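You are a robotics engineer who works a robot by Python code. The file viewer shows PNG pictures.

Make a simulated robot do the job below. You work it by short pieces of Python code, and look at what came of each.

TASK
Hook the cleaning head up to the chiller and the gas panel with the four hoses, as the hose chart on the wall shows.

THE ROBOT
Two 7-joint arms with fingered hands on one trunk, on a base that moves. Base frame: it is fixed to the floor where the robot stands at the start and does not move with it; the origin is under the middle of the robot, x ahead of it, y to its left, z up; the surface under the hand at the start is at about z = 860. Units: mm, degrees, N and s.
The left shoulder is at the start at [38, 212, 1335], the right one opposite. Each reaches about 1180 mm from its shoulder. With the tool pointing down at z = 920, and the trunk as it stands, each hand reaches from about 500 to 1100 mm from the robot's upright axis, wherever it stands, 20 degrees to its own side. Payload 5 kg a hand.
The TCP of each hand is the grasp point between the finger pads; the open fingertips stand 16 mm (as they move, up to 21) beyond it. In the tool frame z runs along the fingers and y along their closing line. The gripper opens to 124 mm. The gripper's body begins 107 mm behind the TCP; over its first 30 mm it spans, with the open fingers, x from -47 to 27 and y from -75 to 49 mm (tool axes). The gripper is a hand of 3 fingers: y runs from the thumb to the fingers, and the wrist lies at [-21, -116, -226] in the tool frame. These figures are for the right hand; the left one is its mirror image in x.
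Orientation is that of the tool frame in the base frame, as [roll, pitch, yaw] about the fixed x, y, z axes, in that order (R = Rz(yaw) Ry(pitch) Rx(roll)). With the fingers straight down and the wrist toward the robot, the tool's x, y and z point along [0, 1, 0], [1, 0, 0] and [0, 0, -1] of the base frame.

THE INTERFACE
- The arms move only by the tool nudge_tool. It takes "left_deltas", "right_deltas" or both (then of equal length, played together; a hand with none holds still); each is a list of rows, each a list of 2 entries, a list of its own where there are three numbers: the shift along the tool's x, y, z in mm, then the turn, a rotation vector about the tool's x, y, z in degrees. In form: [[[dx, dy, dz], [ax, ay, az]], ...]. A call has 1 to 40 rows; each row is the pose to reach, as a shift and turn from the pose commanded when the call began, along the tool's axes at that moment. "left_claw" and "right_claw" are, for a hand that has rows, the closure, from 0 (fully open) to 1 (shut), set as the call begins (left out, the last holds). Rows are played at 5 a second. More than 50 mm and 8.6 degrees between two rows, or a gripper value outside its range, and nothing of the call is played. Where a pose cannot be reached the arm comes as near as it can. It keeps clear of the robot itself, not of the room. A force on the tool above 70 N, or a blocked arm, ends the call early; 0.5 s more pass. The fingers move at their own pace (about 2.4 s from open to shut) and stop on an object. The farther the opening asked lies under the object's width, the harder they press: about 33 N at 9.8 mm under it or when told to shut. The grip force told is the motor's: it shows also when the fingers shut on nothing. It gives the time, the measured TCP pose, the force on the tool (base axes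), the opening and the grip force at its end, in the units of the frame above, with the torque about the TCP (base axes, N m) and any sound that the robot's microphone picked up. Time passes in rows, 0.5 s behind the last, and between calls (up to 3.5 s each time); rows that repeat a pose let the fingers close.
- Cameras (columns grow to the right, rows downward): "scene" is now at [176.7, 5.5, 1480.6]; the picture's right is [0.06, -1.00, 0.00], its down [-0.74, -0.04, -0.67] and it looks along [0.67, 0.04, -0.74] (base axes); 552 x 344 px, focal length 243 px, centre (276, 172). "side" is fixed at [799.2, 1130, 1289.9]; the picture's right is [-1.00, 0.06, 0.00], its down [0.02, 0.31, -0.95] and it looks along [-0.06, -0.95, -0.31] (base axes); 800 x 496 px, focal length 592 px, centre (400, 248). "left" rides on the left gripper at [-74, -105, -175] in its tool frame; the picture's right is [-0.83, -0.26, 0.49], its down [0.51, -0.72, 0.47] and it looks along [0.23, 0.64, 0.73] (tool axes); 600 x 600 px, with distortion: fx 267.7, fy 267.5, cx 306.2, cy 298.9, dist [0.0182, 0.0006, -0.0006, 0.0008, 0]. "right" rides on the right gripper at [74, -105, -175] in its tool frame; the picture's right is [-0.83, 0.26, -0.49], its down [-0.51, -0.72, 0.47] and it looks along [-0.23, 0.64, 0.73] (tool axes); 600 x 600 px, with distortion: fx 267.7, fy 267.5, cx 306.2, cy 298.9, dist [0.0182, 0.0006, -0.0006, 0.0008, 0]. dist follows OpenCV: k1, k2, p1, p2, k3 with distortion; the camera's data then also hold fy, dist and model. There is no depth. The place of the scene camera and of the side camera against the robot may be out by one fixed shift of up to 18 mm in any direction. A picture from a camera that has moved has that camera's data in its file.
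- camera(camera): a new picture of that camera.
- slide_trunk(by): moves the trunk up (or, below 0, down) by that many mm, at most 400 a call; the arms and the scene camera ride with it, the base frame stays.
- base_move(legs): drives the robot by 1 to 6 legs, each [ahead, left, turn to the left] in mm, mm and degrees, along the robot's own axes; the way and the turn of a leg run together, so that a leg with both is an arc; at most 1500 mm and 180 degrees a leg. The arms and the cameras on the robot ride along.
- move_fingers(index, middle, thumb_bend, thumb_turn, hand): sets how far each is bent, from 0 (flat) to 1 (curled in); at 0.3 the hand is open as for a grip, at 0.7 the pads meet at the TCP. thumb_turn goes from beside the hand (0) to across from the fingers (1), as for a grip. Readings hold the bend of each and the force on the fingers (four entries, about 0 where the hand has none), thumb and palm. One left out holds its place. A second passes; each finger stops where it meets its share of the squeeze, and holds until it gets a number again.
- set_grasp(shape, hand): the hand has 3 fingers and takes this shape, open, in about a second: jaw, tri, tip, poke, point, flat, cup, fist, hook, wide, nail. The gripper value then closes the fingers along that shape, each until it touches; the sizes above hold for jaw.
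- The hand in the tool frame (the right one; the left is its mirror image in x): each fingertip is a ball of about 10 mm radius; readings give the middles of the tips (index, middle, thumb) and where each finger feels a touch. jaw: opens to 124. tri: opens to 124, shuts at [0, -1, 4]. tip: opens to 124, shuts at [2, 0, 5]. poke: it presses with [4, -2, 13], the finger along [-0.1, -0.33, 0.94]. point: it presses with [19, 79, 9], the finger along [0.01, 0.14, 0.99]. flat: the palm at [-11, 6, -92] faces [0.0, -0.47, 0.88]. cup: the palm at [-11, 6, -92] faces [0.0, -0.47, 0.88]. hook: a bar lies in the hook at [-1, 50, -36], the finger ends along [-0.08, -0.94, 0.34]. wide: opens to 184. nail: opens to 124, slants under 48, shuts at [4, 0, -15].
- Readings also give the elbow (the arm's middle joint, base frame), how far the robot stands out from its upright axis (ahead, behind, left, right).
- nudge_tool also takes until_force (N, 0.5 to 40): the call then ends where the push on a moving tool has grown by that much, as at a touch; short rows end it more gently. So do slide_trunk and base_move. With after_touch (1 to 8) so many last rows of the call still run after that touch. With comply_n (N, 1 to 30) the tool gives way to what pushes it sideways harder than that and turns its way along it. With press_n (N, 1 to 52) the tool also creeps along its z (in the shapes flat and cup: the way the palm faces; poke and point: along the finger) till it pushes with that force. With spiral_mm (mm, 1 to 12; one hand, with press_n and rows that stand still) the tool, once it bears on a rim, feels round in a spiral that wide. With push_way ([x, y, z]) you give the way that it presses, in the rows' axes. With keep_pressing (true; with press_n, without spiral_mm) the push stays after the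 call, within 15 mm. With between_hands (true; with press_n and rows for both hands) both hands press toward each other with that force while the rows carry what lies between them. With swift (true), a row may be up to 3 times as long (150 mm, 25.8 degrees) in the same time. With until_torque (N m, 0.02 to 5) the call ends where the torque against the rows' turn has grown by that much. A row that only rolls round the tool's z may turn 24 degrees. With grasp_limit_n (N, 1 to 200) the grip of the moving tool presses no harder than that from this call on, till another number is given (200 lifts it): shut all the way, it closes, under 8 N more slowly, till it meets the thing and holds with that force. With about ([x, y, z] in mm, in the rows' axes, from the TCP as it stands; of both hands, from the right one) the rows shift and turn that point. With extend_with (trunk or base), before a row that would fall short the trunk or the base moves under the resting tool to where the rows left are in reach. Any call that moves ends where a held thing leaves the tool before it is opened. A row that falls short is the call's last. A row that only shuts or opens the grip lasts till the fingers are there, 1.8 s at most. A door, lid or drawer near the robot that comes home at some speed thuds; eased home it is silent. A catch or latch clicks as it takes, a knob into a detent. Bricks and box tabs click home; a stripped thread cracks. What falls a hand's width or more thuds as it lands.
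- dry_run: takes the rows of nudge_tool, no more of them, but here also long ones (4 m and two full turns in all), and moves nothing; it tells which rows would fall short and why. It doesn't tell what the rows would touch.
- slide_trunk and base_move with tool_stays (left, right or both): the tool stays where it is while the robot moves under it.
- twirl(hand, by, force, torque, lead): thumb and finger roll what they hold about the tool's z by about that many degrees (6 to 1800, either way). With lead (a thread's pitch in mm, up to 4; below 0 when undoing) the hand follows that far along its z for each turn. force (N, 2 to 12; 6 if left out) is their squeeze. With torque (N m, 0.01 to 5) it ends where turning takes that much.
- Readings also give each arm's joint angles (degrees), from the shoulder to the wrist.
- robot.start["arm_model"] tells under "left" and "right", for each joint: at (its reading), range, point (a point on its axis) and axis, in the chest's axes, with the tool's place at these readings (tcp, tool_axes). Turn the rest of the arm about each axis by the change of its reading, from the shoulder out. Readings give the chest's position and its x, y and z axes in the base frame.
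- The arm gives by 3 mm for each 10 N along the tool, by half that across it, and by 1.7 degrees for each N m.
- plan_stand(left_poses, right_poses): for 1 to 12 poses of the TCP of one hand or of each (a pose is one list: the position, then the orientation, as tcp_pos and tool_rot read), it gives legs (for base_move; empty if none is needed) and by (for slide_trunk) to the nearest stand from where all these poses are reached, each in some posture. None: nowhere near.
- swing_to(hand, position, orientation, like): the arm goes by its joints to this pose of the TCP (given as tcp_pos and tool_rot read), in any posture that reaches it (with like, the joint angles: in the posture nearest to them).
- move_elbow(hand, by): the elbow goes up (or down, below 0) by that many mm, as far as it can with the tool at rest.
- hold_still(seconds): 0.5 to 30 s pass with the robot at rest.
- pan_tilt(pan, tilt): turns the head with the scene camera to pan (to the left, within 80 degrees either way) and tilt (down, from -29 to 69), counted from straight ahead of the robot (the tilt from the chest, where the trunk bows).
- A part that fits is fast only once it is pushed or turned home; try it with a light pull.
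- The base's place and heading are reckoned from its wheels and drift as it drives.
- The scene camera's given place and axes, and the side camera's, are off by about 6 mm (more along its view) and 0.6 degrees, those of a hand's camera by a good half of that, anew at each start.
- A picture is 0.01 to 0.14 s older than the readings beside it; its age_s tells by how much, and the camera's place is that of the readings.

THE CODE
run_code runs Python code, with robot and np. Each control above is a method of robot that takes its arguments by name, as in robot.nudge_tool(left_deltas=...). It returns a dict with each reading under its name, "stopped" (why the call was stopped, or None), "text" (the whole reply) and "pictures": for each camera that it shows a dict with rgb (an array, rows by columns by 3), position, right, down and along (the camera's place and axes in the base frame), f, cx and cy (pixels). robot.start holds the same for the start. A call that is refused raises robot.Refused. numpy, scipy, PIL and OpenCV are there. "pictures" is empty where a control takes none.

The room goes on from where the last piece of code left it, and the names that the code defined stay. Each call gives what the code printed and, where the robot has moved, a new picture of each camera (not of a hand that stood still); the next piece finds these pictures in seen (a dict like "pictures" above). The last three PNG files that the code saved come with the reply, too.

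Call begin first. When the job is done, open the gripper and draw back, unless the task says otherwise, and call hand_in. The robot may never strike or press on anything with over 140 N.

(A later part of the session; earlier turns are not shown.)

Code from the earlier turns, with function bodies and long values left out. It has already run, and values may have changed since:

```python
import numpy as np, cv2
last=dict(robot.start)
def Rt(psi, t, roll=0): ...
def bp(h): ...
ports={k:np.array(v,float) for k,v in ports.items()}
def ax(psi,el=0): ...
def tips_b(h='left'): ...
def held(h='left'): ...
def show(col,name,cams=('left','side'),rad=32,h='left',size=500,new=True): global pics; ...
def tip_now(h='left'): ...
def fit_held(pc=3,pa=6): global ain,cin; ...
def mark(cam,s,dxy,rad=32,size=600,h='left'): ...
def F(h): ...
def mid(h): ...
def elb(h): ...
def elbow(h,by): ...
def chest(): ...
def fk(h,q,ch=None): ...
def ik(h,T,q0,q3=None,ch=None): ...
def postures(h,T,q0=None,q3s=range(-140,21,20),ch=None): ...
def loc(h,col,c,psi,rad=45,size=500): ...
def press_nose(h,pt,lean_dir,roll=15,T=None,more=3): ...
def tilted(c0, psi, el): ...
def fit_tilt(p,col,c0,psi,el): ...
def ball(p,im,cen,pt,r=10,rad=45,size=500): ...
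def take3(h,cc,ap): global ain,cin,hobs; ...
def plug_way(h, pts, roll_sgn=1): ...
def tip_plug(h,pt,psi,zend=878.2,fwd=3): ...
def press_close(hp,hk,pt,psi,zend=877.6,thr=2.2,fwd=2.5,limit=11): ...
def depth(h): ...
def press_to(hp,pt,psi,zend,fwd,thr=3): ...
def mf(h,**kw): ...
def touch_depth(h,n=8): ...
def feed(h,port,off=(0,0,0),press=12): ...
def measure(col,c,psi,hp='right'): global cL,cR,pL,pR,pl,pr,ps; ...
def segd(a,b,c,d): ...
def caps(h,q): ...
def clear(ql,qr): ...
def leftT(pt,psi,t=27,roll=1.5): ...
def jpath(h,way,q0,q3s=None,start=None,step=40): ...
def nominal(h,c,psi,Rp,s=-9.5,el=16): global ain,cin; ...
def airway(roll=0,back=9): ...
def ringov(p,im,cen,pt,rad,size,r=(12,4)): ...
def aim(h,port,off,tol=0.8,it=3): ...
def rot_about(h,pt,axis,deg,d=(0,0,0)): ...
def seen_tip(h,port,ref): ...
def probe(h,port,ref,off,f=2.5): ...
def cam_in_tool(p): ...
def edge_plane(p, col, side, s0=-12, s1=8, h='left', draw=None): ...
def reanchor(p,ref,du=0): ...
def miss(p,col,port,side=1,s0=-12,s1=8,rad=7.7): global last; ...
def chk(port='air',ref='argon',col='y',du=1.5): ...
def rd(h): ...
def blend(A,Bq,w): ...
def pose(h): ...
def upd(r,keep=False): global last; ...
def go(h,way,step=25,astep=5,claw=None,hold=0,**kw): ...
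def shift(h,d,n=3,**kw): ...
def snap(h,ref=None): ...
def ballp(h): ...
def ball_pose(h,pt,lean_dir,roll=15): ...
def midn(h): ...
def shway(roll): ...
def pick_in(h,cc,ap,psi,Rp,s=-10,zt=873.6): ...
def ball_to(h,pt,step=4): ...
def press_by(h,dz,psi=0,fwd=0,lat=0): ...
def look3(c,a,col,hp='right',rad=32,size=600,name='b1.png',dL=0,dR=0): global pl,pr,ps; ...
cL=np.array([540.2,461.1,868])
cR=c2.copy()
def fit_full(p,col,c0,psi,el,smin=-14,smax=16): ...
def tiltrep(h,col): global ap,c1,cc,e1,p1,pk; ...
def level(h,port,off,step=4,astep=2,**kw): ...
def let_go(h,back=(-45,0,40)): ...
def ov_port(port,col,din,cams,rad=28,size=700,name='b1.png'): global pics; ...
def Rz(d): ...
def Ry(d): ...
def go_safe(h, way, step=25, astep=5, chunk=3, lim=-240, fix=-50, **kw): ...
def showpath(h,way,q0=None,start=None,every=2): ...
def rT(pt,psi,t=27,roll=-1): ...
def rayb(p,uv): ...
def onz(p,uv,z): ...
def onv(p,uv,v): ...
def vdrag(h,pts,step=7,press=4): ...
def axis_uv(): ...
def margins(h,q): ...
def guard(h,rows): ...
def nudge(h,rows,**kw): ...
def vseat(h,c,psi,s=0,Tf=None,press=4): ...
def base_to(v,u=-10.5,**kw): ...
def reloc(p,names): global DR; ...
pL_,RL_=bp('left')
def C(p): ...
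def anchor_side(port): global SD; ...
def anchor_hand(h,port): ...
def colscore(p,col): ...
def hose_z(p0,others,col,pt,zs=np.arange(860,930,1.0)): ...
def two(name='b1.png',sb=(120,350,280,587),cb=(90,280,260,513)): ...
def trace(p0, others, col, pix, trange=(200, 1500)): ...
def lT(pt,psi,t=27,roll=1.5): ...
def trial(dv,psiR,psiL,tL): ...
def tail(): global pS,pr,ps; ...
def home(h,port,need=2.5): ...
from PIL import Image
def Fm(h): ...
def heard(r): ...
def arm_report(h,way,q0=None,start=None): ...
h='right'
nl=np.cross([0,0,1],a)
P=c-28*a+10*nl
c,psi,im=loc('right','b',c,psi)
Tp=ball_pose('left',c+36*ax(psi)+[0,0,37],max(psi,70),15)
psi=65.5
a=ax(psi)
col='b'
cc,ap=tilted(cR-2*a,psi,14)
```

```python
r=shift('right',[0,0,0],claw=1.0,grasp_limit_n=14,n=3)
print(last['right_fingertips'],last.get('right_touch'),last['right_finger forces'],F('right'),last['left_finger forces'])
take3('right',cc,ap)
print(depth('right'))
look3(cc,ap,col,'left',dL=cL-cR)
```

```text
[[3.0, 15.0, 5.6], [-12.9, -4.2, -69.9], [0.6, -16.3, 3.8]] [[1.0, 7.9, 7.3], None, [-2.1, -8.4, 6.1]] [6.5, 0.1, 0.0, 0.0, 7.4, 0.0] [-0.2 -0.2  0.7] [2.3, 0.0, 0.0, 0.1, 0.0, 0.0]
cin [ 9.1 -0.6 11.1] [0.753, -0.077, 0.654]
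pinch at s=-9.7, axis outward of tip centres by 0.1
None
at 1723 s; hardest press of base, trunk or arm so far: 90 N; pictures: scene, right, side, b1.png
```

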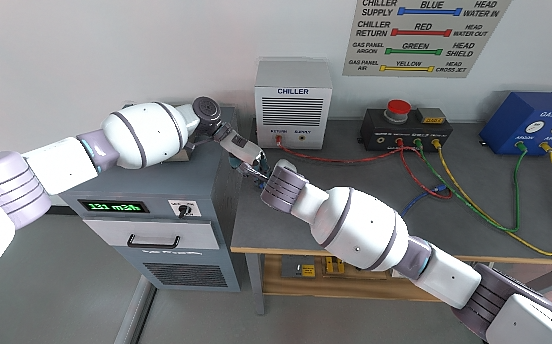

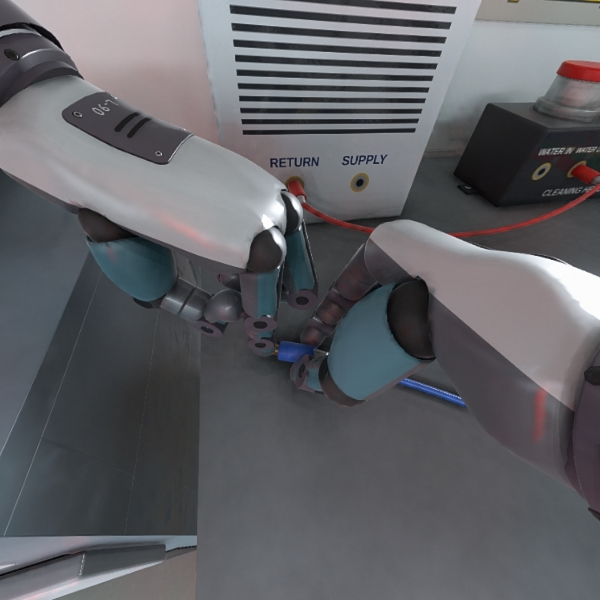

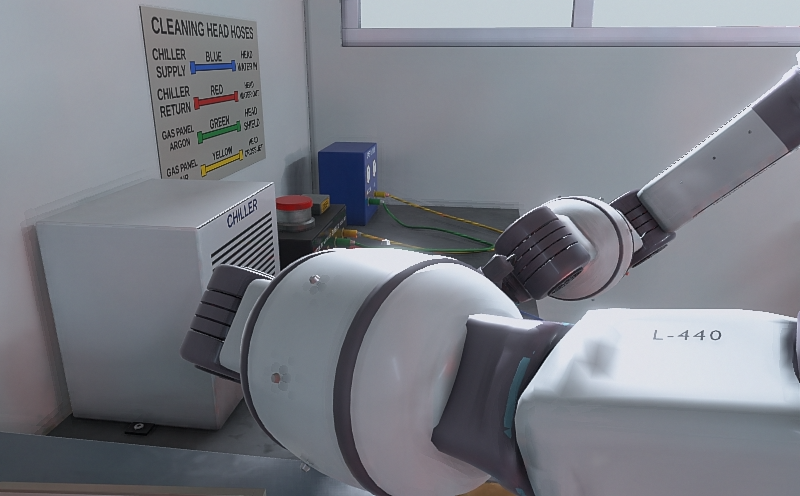

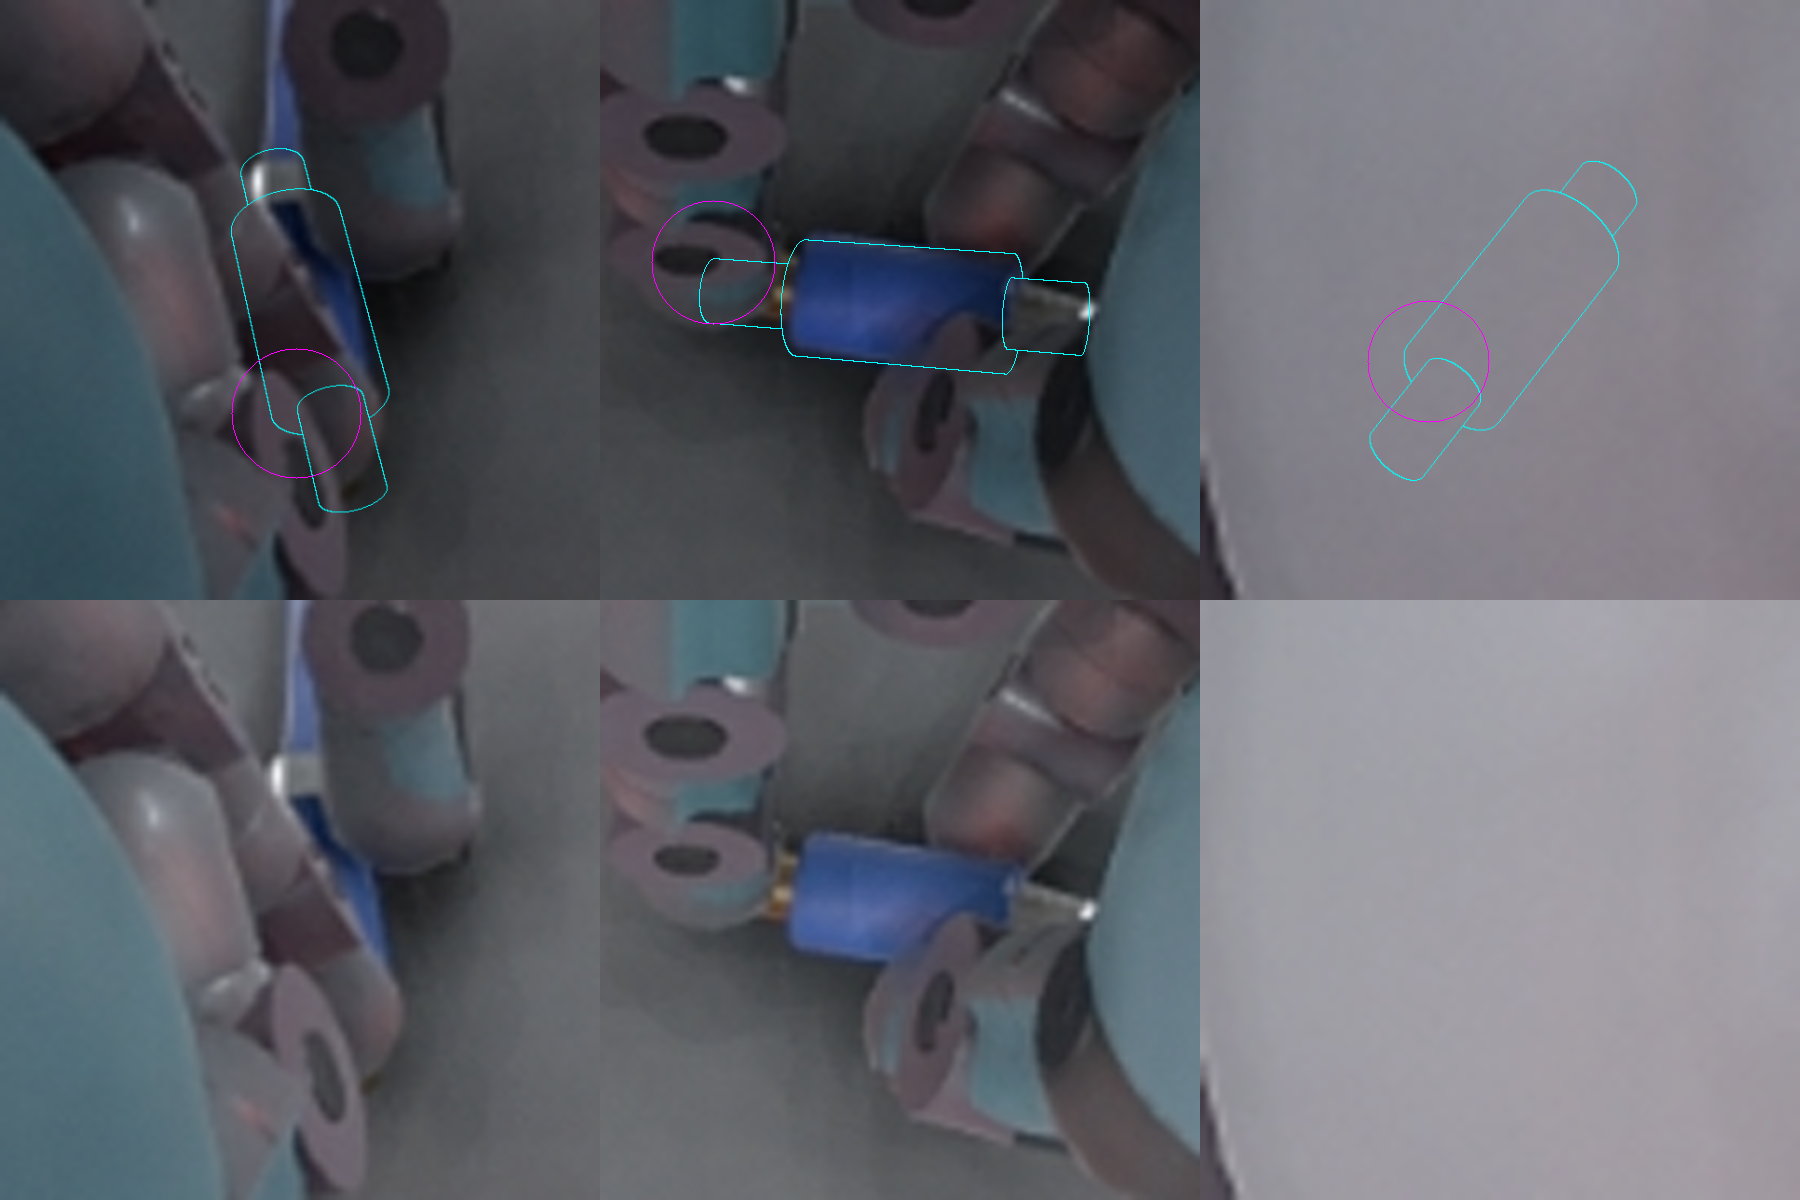

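```python
def tp(h='right'):
    print(last[h+'_fingertips'][0],last[h+'_fingertips'][2],last.get(h+'_touch'),last[h+'_finger forces'],F(h),last[h+'_width'])
r=shift('right',[0,0,0],n=3); tp()
shift('left',8*a+[0,0,25],n=4)
r=shift('right',[0,0,0],n=2); tp()
r=shift('right',[0,0,4],n=3); tp()
take3('right',cc+[0,0,4],ap); depth('right')
look3(cc+[0,0,4],ap,col,'left',dL=cL-cR)
```

```text
[3.0, 15.0, 5.6] [0.6, -16.3, 3.8] [[0.8, 7.6, 6.9], None, [-1.4, -8.0, 4.9]] [6.5, 0.0, 0.0, 0.1, 6.4, 0.1] [1.2 0.2 0.5] 9.8
[3.0, 15.0, 5.6] [-0.9, -15.6, 3.2] [[0.6, 8.5, 6.1], None, [-1.8, -9.6, 6.1]] [6.1, 0.0, 0.0, 0.0, 8.5, 0.0] [0.9 0.3 2.8] 11.8
[3.0, 15.0, 5.6] [-1.1, -16.7, 2.8] [[0.8, 8.0, 5.0], None, [-0.9, -7.5, 3.5]] [6.0, 0.0, 0.1, 0.0, 6.3, 0.1] [-0.5 -0.7  0. ] 11.9
cin [ 8.8 -0.5 11. ] [0.753, -0.077, 0.654]
pinch at s=-10.3, axis outward of tip centres by 0.0
at 1728 s; hardest press of base, trunk or arm so far: 90 N; pictures: scene, right, left, side, b1.png
```

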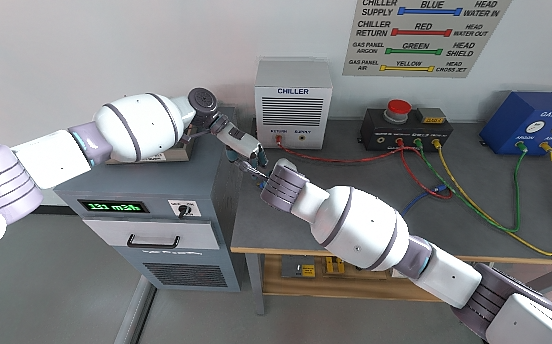

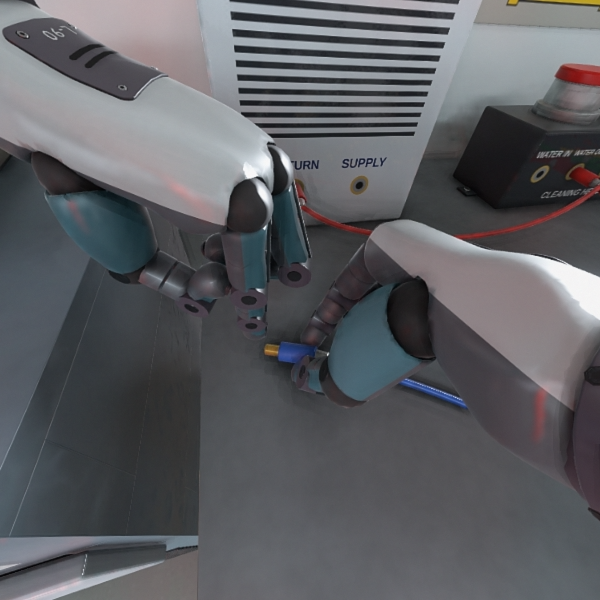

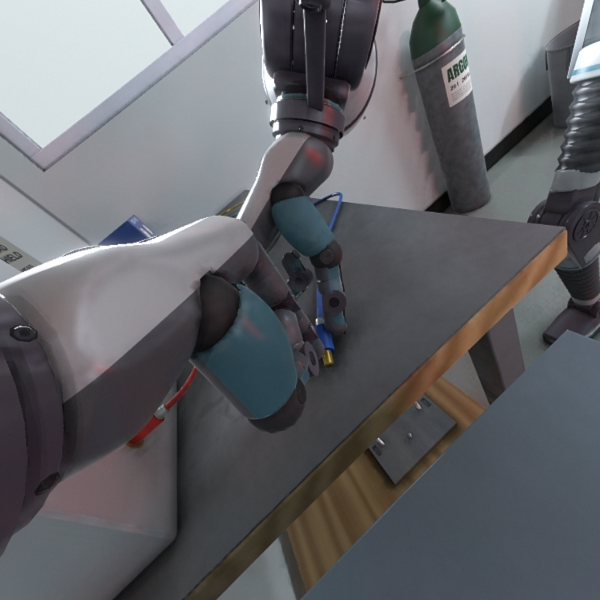

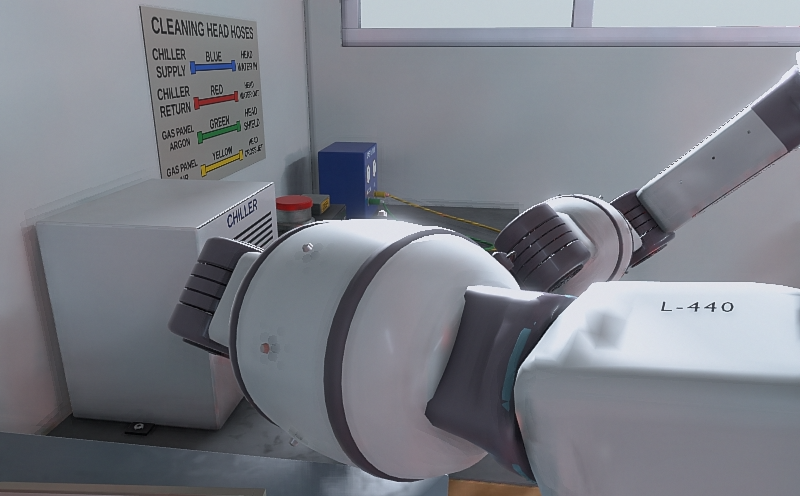

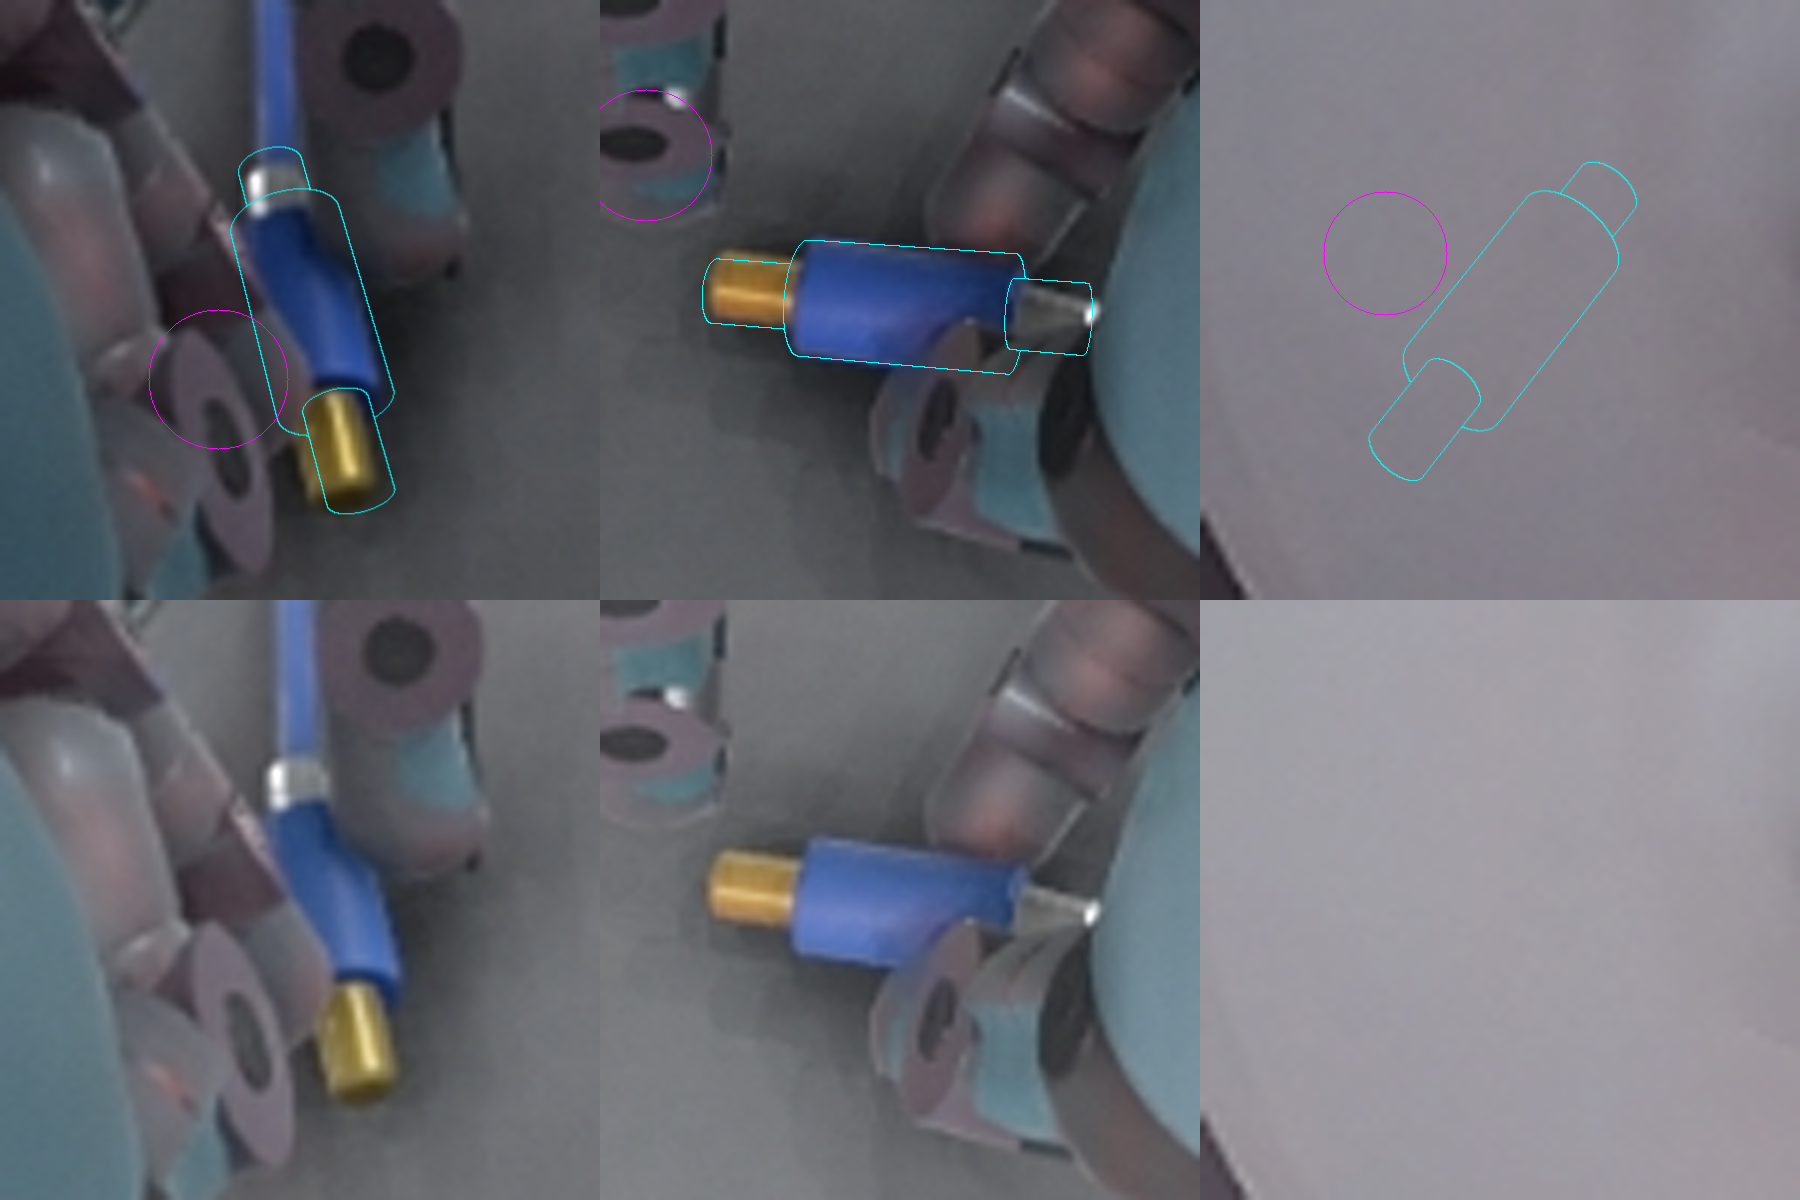

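```python
shift('left',[0,80,50],n=5)
Tl=bp('left')
go('left',[(Tl[0]+[-60,60,90],Tl[1]),(np.array([425,1030,1060.]),Rz(20)@RL_)])
h='right'; port='sup'
print(held(h), tip_now(h) )
t0=tip_now(h); t0=t0[0] if isinstance(t0,tuple) else t0
pts=[(np.array(t0)+[5,-5,35],psi,10,0),(np.array([740,630,925.]),40,5,10),(np.array([800,570,922.]),15,0,20),(ports[port]+[-18,0,0],0,0,20)]
way=plug_way(h,pts,1)
showpath(h,way)
```

```text
(array([668.2, 669.3, 875.4]), array([ 0.4,  0.9, -0.2])) (array([679.7, 694.5, 868.5]), array([ 0.4,  0.9, -0.2]))
[52, 26, -61, 112, 3, -78, 106] 0.0 tcp [663. 656. 886.] elb [293. 202. 982.] wr [ 493.  590. 1062.]
[47, 29, -58, 113, 0, -66, 112] 0.0 tcp [666. 653. 894.] elb [258. 179. 970.] wr [ 481.  556. 1040.]
[44, 29, -54, 114, -3, -66, 118] 0.0 tcp [677. 639. 905.] elb [243. 184. 959.] wr [ 482.  548. 1040.]
[45, 25, -51, 113, -2, -79, 122] 0.0 tcp [697. 615. 918.] elb [258. 211. 953.] wr [ 501.  563. 1071.]
[46, 21, -47, 110, -2, -89, 127] 0.0 tcp [720. 592. 924.] elb [274. 243. 950.] wr [ 531.  574. 1093.]
[48, 16, -43, 105, -2, -96, 133] 0.0 tcp [746. 570. 924.] elb [290. 276. 950.] wr [ 570.  581. 1108.]
[51, 11, -41, 97, -6, -102, 140] 0.0 tcp [782. 552. 920.] elb [314. 317. 957.] wr [ 620.  599. 1111.]
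[53, 8, -40, 91, -9, -103, 145] 0.0 tcp [804. 546. 916.] elb [330. 341. 965.] wr [ 650.  613. 1107.]
at 1735 s; hardest press of base, trunk or arm so far: 90 N; pictures: scene, left, side
```

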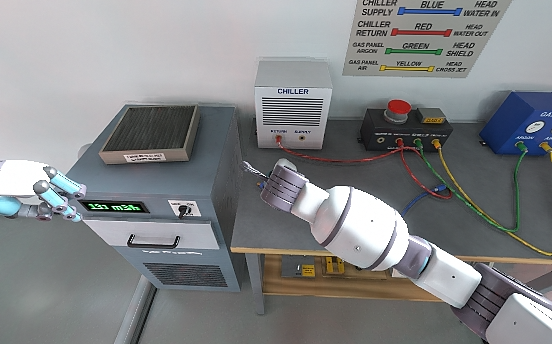

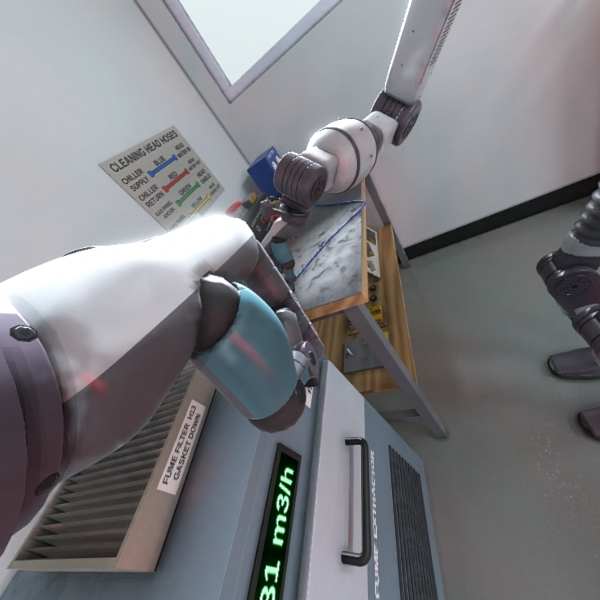

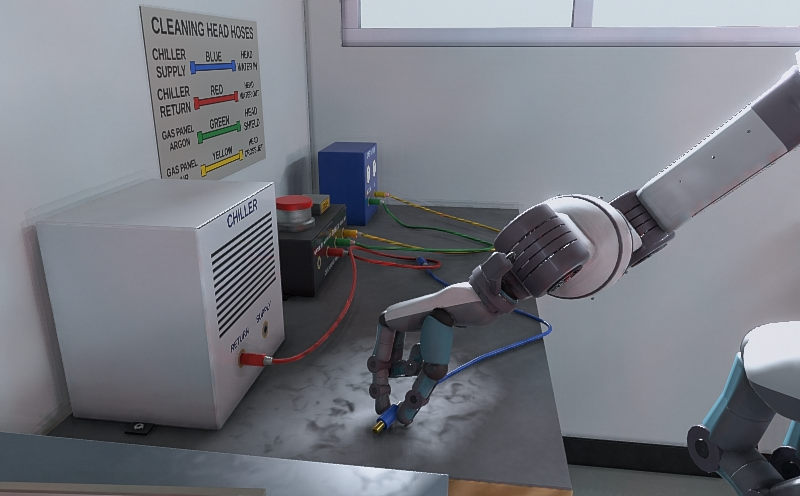

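```python
print([j['range'] for j in robot.start['arm_model']['right']['joints']] if 'joints' in robot.start['arm_model']['right'] else robot.start['arm_model']['right'].keys())
pts=[(np.array(t0)+[5,-5,35],psi-3,-11,0),(np.array([740,630,922.]),40,-5,10),(np.array([800,570,920.]),15,0,20),(ports[port]+[-18,0,0],0,0,20)]
way=plug_way(h,pts,1)
showpath(h,way)
print(margins(h,np.array([53, 8, -40, 91, -9, -103, 145.])))
```

```text
dict_keys(['at', 'range', 'point', 'axis', 'slides', 'tcp', 'tool_axes'])
[54, 25, -61, 113, 4, -86, 105] 0.0 tcp [665. 653. 914.] elb [312. 215. 990.] wr [ 495.  604. 1097.]
[53, 23, -56, 112, 4, -91, 113] 0.0 tcp [686. 628. 921.] elb [307. 227. 981.] wr [ 515.  597. 1106.]
[52, 21, -51, 110, 4, -95, 120] 0.0 tcp [708. 603. 928.] elb [305. 241. 973.] wr [ 538.  590. 1117.]
[50, 18, -47, 106, 1, -97, 128] 0.0 tcp [733. 581. 925.] elb [303. 261. 963.] wr [ 563.  587. 1114.]
[50, 15, -43, 102, -1, -100, 137] 0.0 tcp [759. 559. 923.] elb [304. 285. 957.] wr [ 592.  583. 1113.]
[53, 9, -41, 91, -7, -103, 146] 0.0 tcp [804. 546. 916.] elb [334. 334. 970.] wr [ 650.  613. 1107.]
[53, 9, -41, 91, -7, -103, 146] 0.0 tcp [804. 546. 916.] elb [334. 334. 970.] wr [ 650.  613. 1107.]
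{'hip': 227, 'wall': 648, 'bench': 43}
at 1735 s; hardest press of base, trunk or arm so far: 90 N; pictures: none, as the robot has not moved
```

```python
print(robot.start['arm_model']['right']['range'])
go(h,way[:2],step=15,astep=4); tp()
print(elb(h),last['right_joint angles'],margins(h,np.array(last['right_joint angles'])))
go(h,way[2:],step=12,astep=4); tp()
print(elb(h),last['right_joint angles'],margins(h,np.array(last['right_joint angles'])))
print(tip_now(h))
anchor_side(port); anchor_hand('right',port)
show(col,'b1.png',('right','side'),32,'right',700)
```

```text
[[-66.0, 170.0], [-23.0, 147.0], [-147.0, 147.0], [2.0, 144.0], [-164.0, 164.0], [-115.0, 115.0], [-172.0, 172.0]]
[2.5, 15.8, 4.2] [0.5, -15.6, 3.1] [[1.2, 8.4, 5.8], None, [-0.4, -8.5, 4.3]] [6.2, 0.0, 0.0, 0.0, 6.2, 0.0] [ 0.1 -0.2 -0.3] 12.8
[304.4 239.8 973. ] [51.5, 21.4, -51.3, 109.8, 3.2, -94.8, 120.0] {'hip': 261, 'wall': 544, 'bench': 70}
[2.5, 15.8, 4.2] [-0.1, -16.3, 3.5] [[1.2, 7.1, 5.9], None, [0.6, -7.9, 4.9]] [5.8, 0.1, 0.1, 0.0, 5.6, 0.0] [-0.4  0.1 -0.3] 9.7
[334.6 336.5 968. ] [53.4, 8.8, -41.0, 90.6, -7.1, -103.7, 145.7] {'hip': 234, 'wall': 640, 'bench': 41}
(array([845.2, 547.9, 913.5]), array([ 1., -0., -0.]))
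side anchor [ 0.2  0.1 -0.1] 0.76
right anchor [-0.6 -0.6  0. ] 0.93
{'right': (246, 302, 346, 402), 'side': (266, 300, 328, 362)}
at 1740 s; hardest press of base, trunk or arm so far: 90 N; pictures: scene, right, side, b1.png
```

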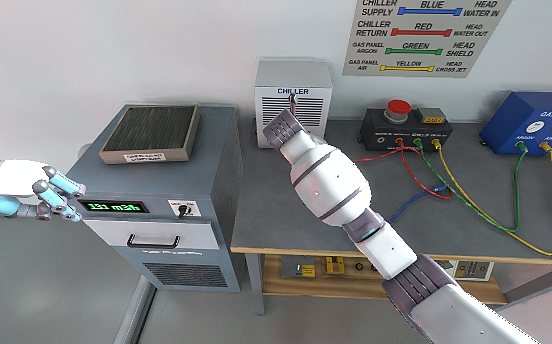

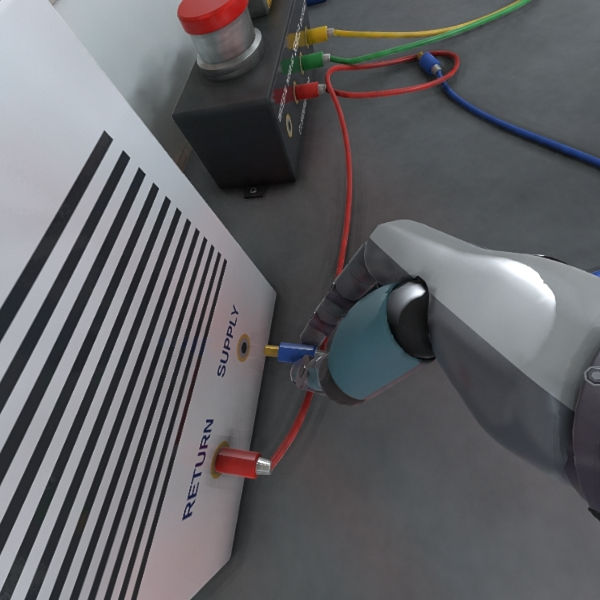

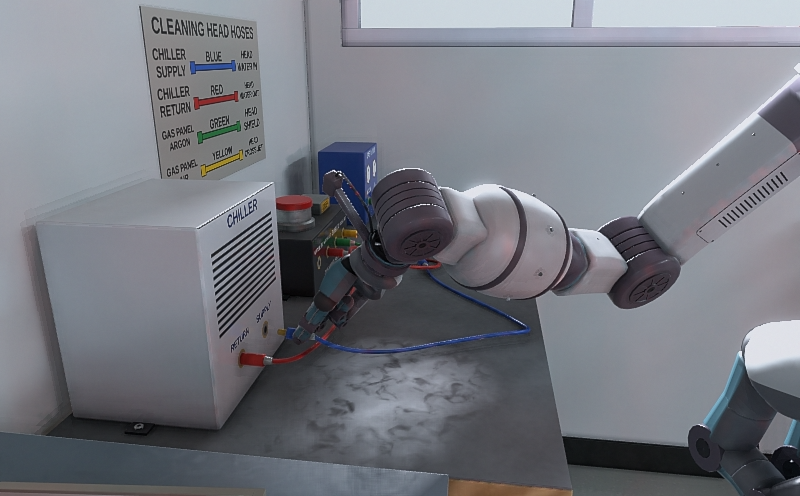

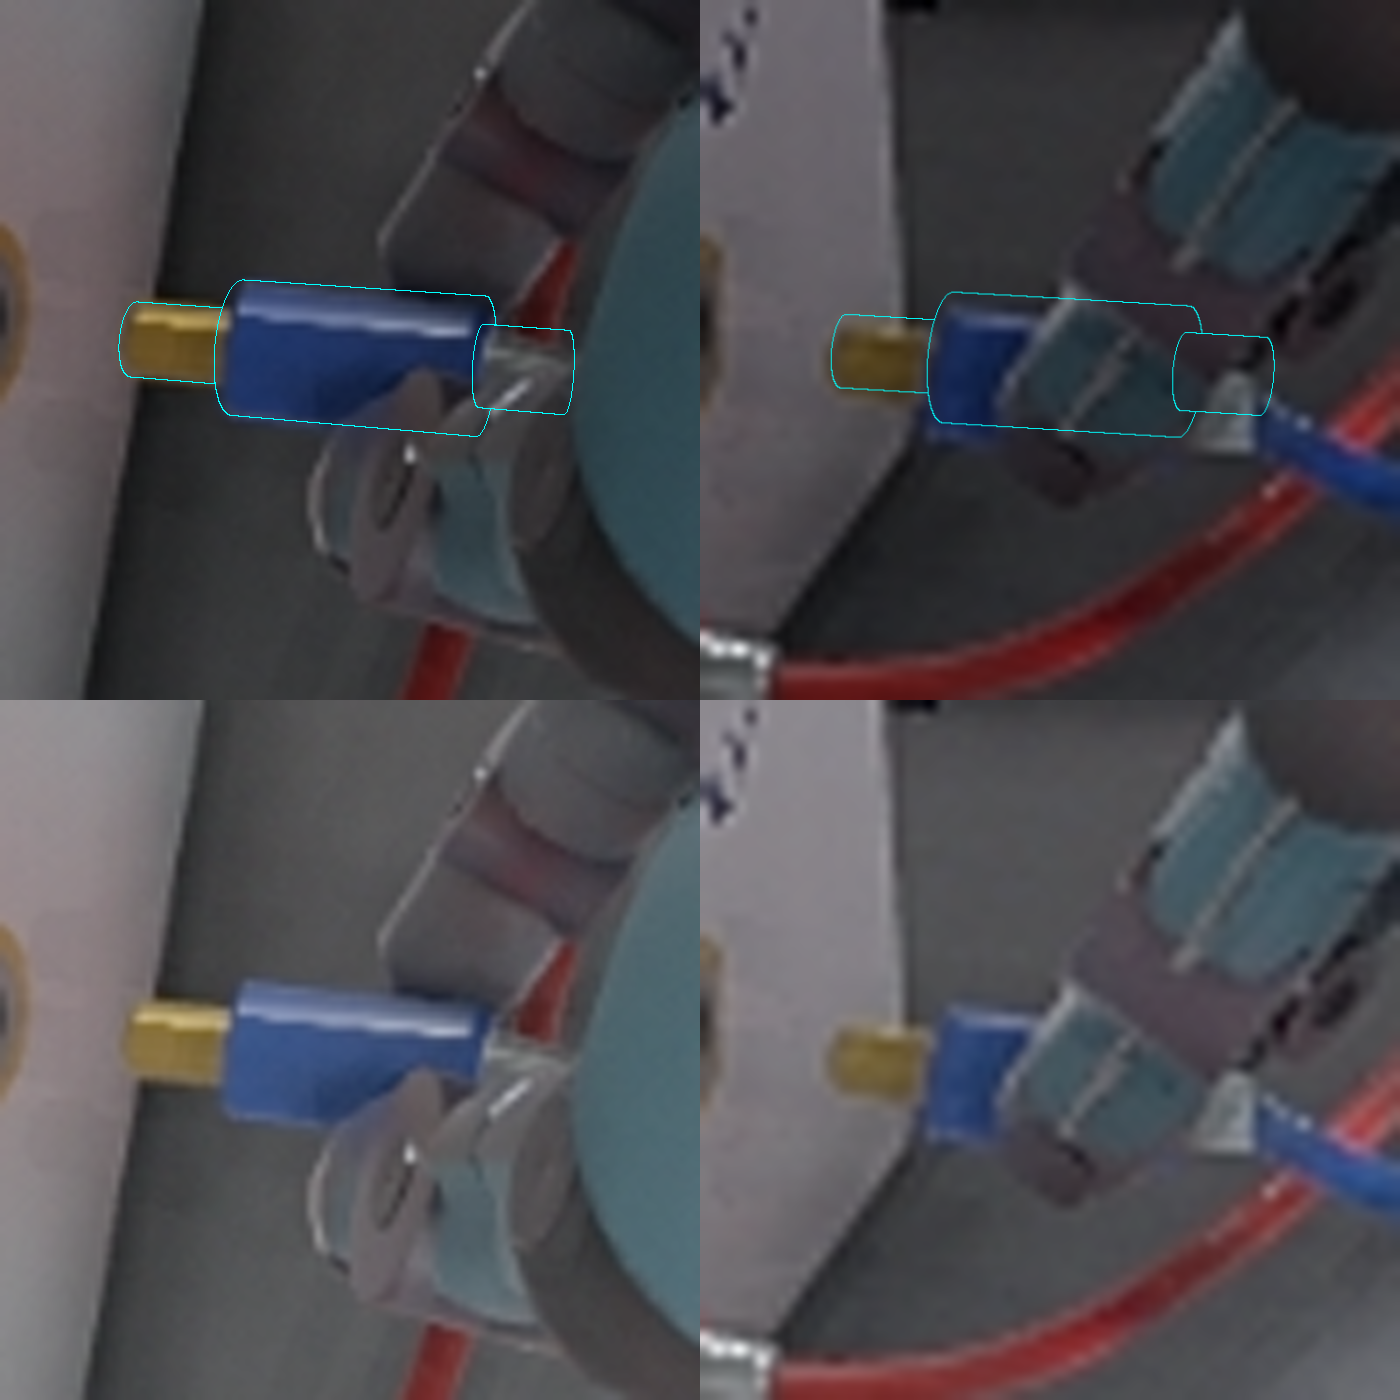

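```python
mark('right',26,(3,2),size=700,h='right'); mark('right',13,(4,4),size=700,h='right'); mark('right',-13,(2,14),size=700,h='right')
mark('side',24,(-3,8),size=700,h='right'); mark('side',12,(0,18),size=700,h='right'); mark('side',-23,(-8,40),size=700,h='right')
fit_held()
print(tip_now(h),ports[port])
show(col,'b1.png',('right','side'),32,'right',700)
```

```text
change [-1.7  0.6  2.6 -4.3 -0.1] res [-0.2 -0.2 -0.2  0.2  0.1  0.   0.2  0.2 -0.2 -0.   0.3 -0.1] cin [ 7.1  0.1 13.6] ain [0.799, -0.075, 0.596]
(array([845.3, 546.8, 912. ]), array([ 1. , -0. ,  0.1])) [864.6 546.4 913.8]
{'right': (248, 304, 346, 402), 'side': (266, 302, 328, 364)}
at 1740 s; hardest press of base, trunk or arm so far: 90 N; pictures: b1.png
```

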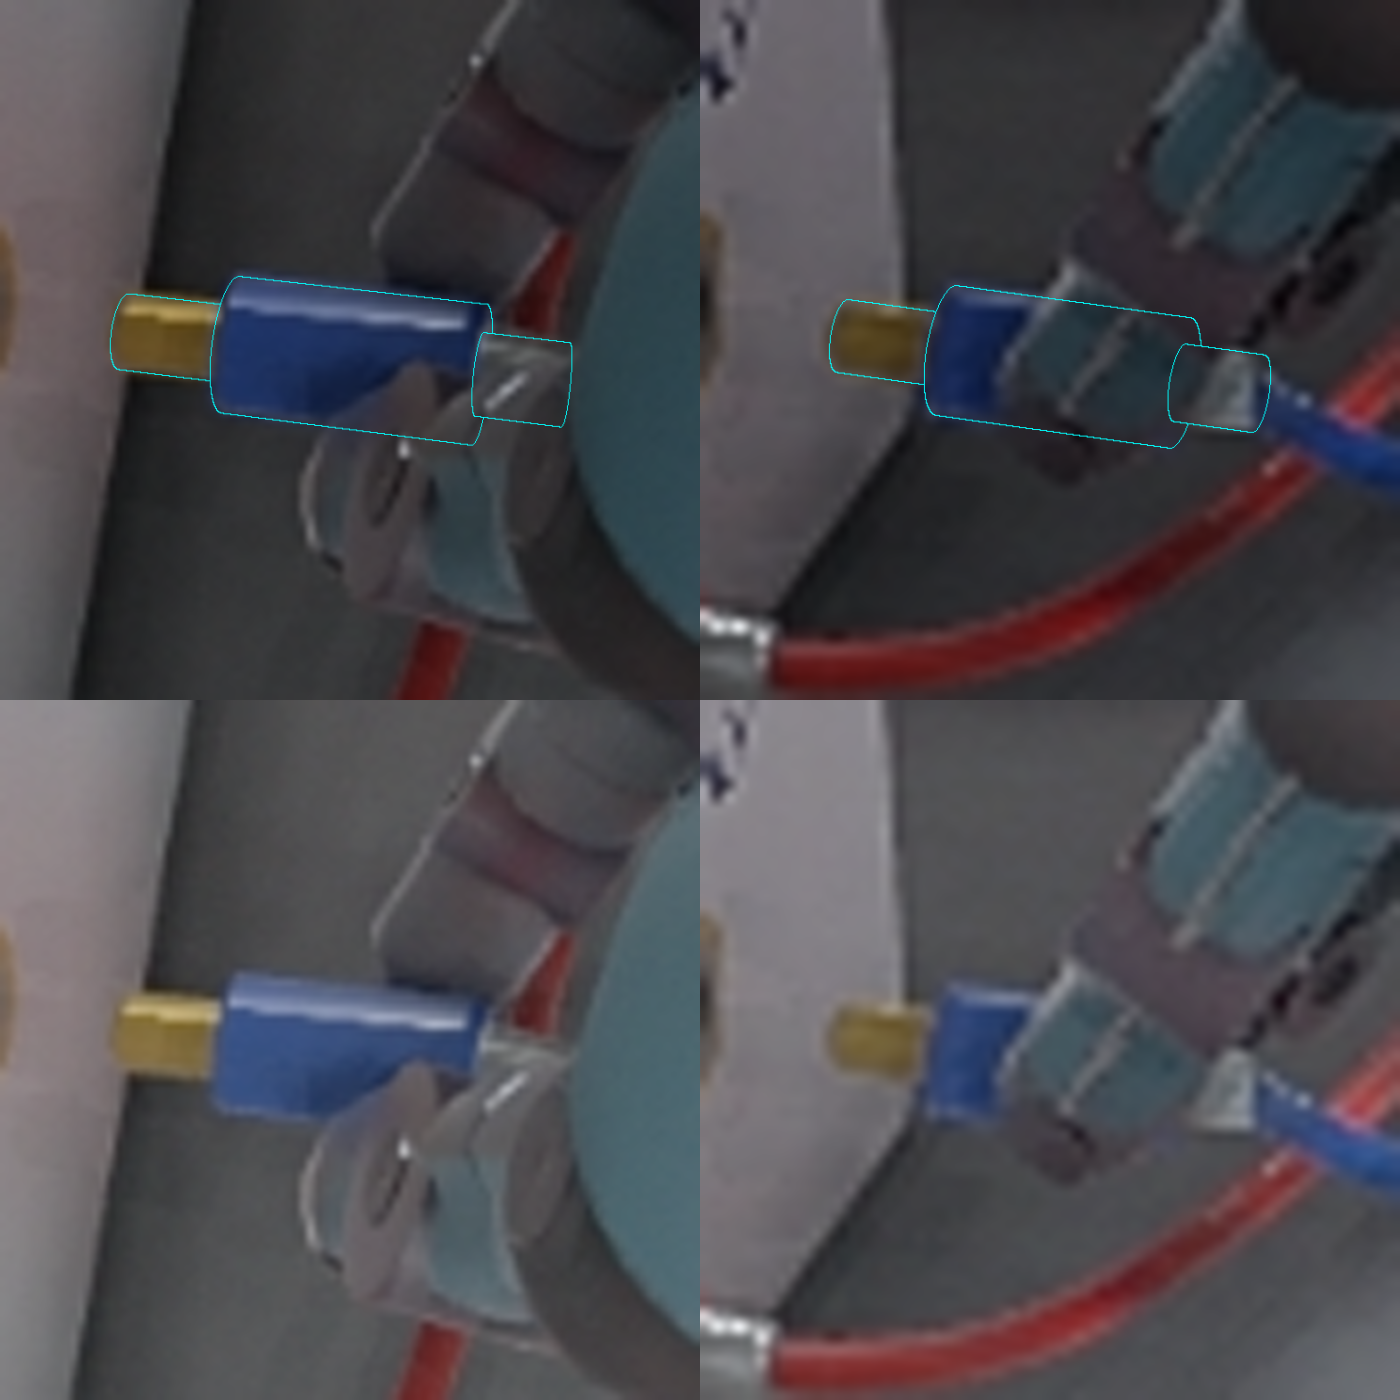

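```python
level('right',port,[-6,0,0],step=3)
print(tip_now(h),ports[port],last['right_joint angles'],margins(h,np.array(last['right_joint angles'])))
tp()
show(col,'b1.png',('right','side'),32,'right',700)
```

```text
right uvz [816.4 545.2 921.3] F [-0.2  0.6  0.2] w 9.7 gf 6.3 elb [350. 343. 983.] j [56, 8, -40, 88, -5, -105, 142] t 1741.4
tips [[2.5, 15.8, 4.2], [-13.0, -1.5, -70.8], [-0.1, -16.3, 3.5]] ff [5.9, 0.0, 0.1, 0.1, 5.6, 0.1] w 9.7 gf 6.3 ['right_touch: [[0.6, 8.1, 5.4], -, [0.0, -8.5, 4.5]]']
(array([858.7, 546.3, 914.6]), array([ 1., -0.,  0.])) [864.6 546.4 913.8] [55.7, 8.0, -39.7, 87.7, -4.6, -104.6, 142.1] {'hip': 243, 'wall': 646, 'bench': 45}
[2.5, 15.8, 4.2] [-0.1, -16.3, 3.5] [[0.6, 8.1, 5.4], None, [0.0, -8.5, 4.5]] [5.9, 0.0, 0.1, 0.1, 5.6, 0.1] [-0.2  0.6  0.2] 9.7
{'right': (248, 304, 346, 402), 'side': (258, 300, 318, 360)}
at 1741 s; hardest press of base, trunk or arm so far: 90 N; pictures: scene, right, side, b1.png
```

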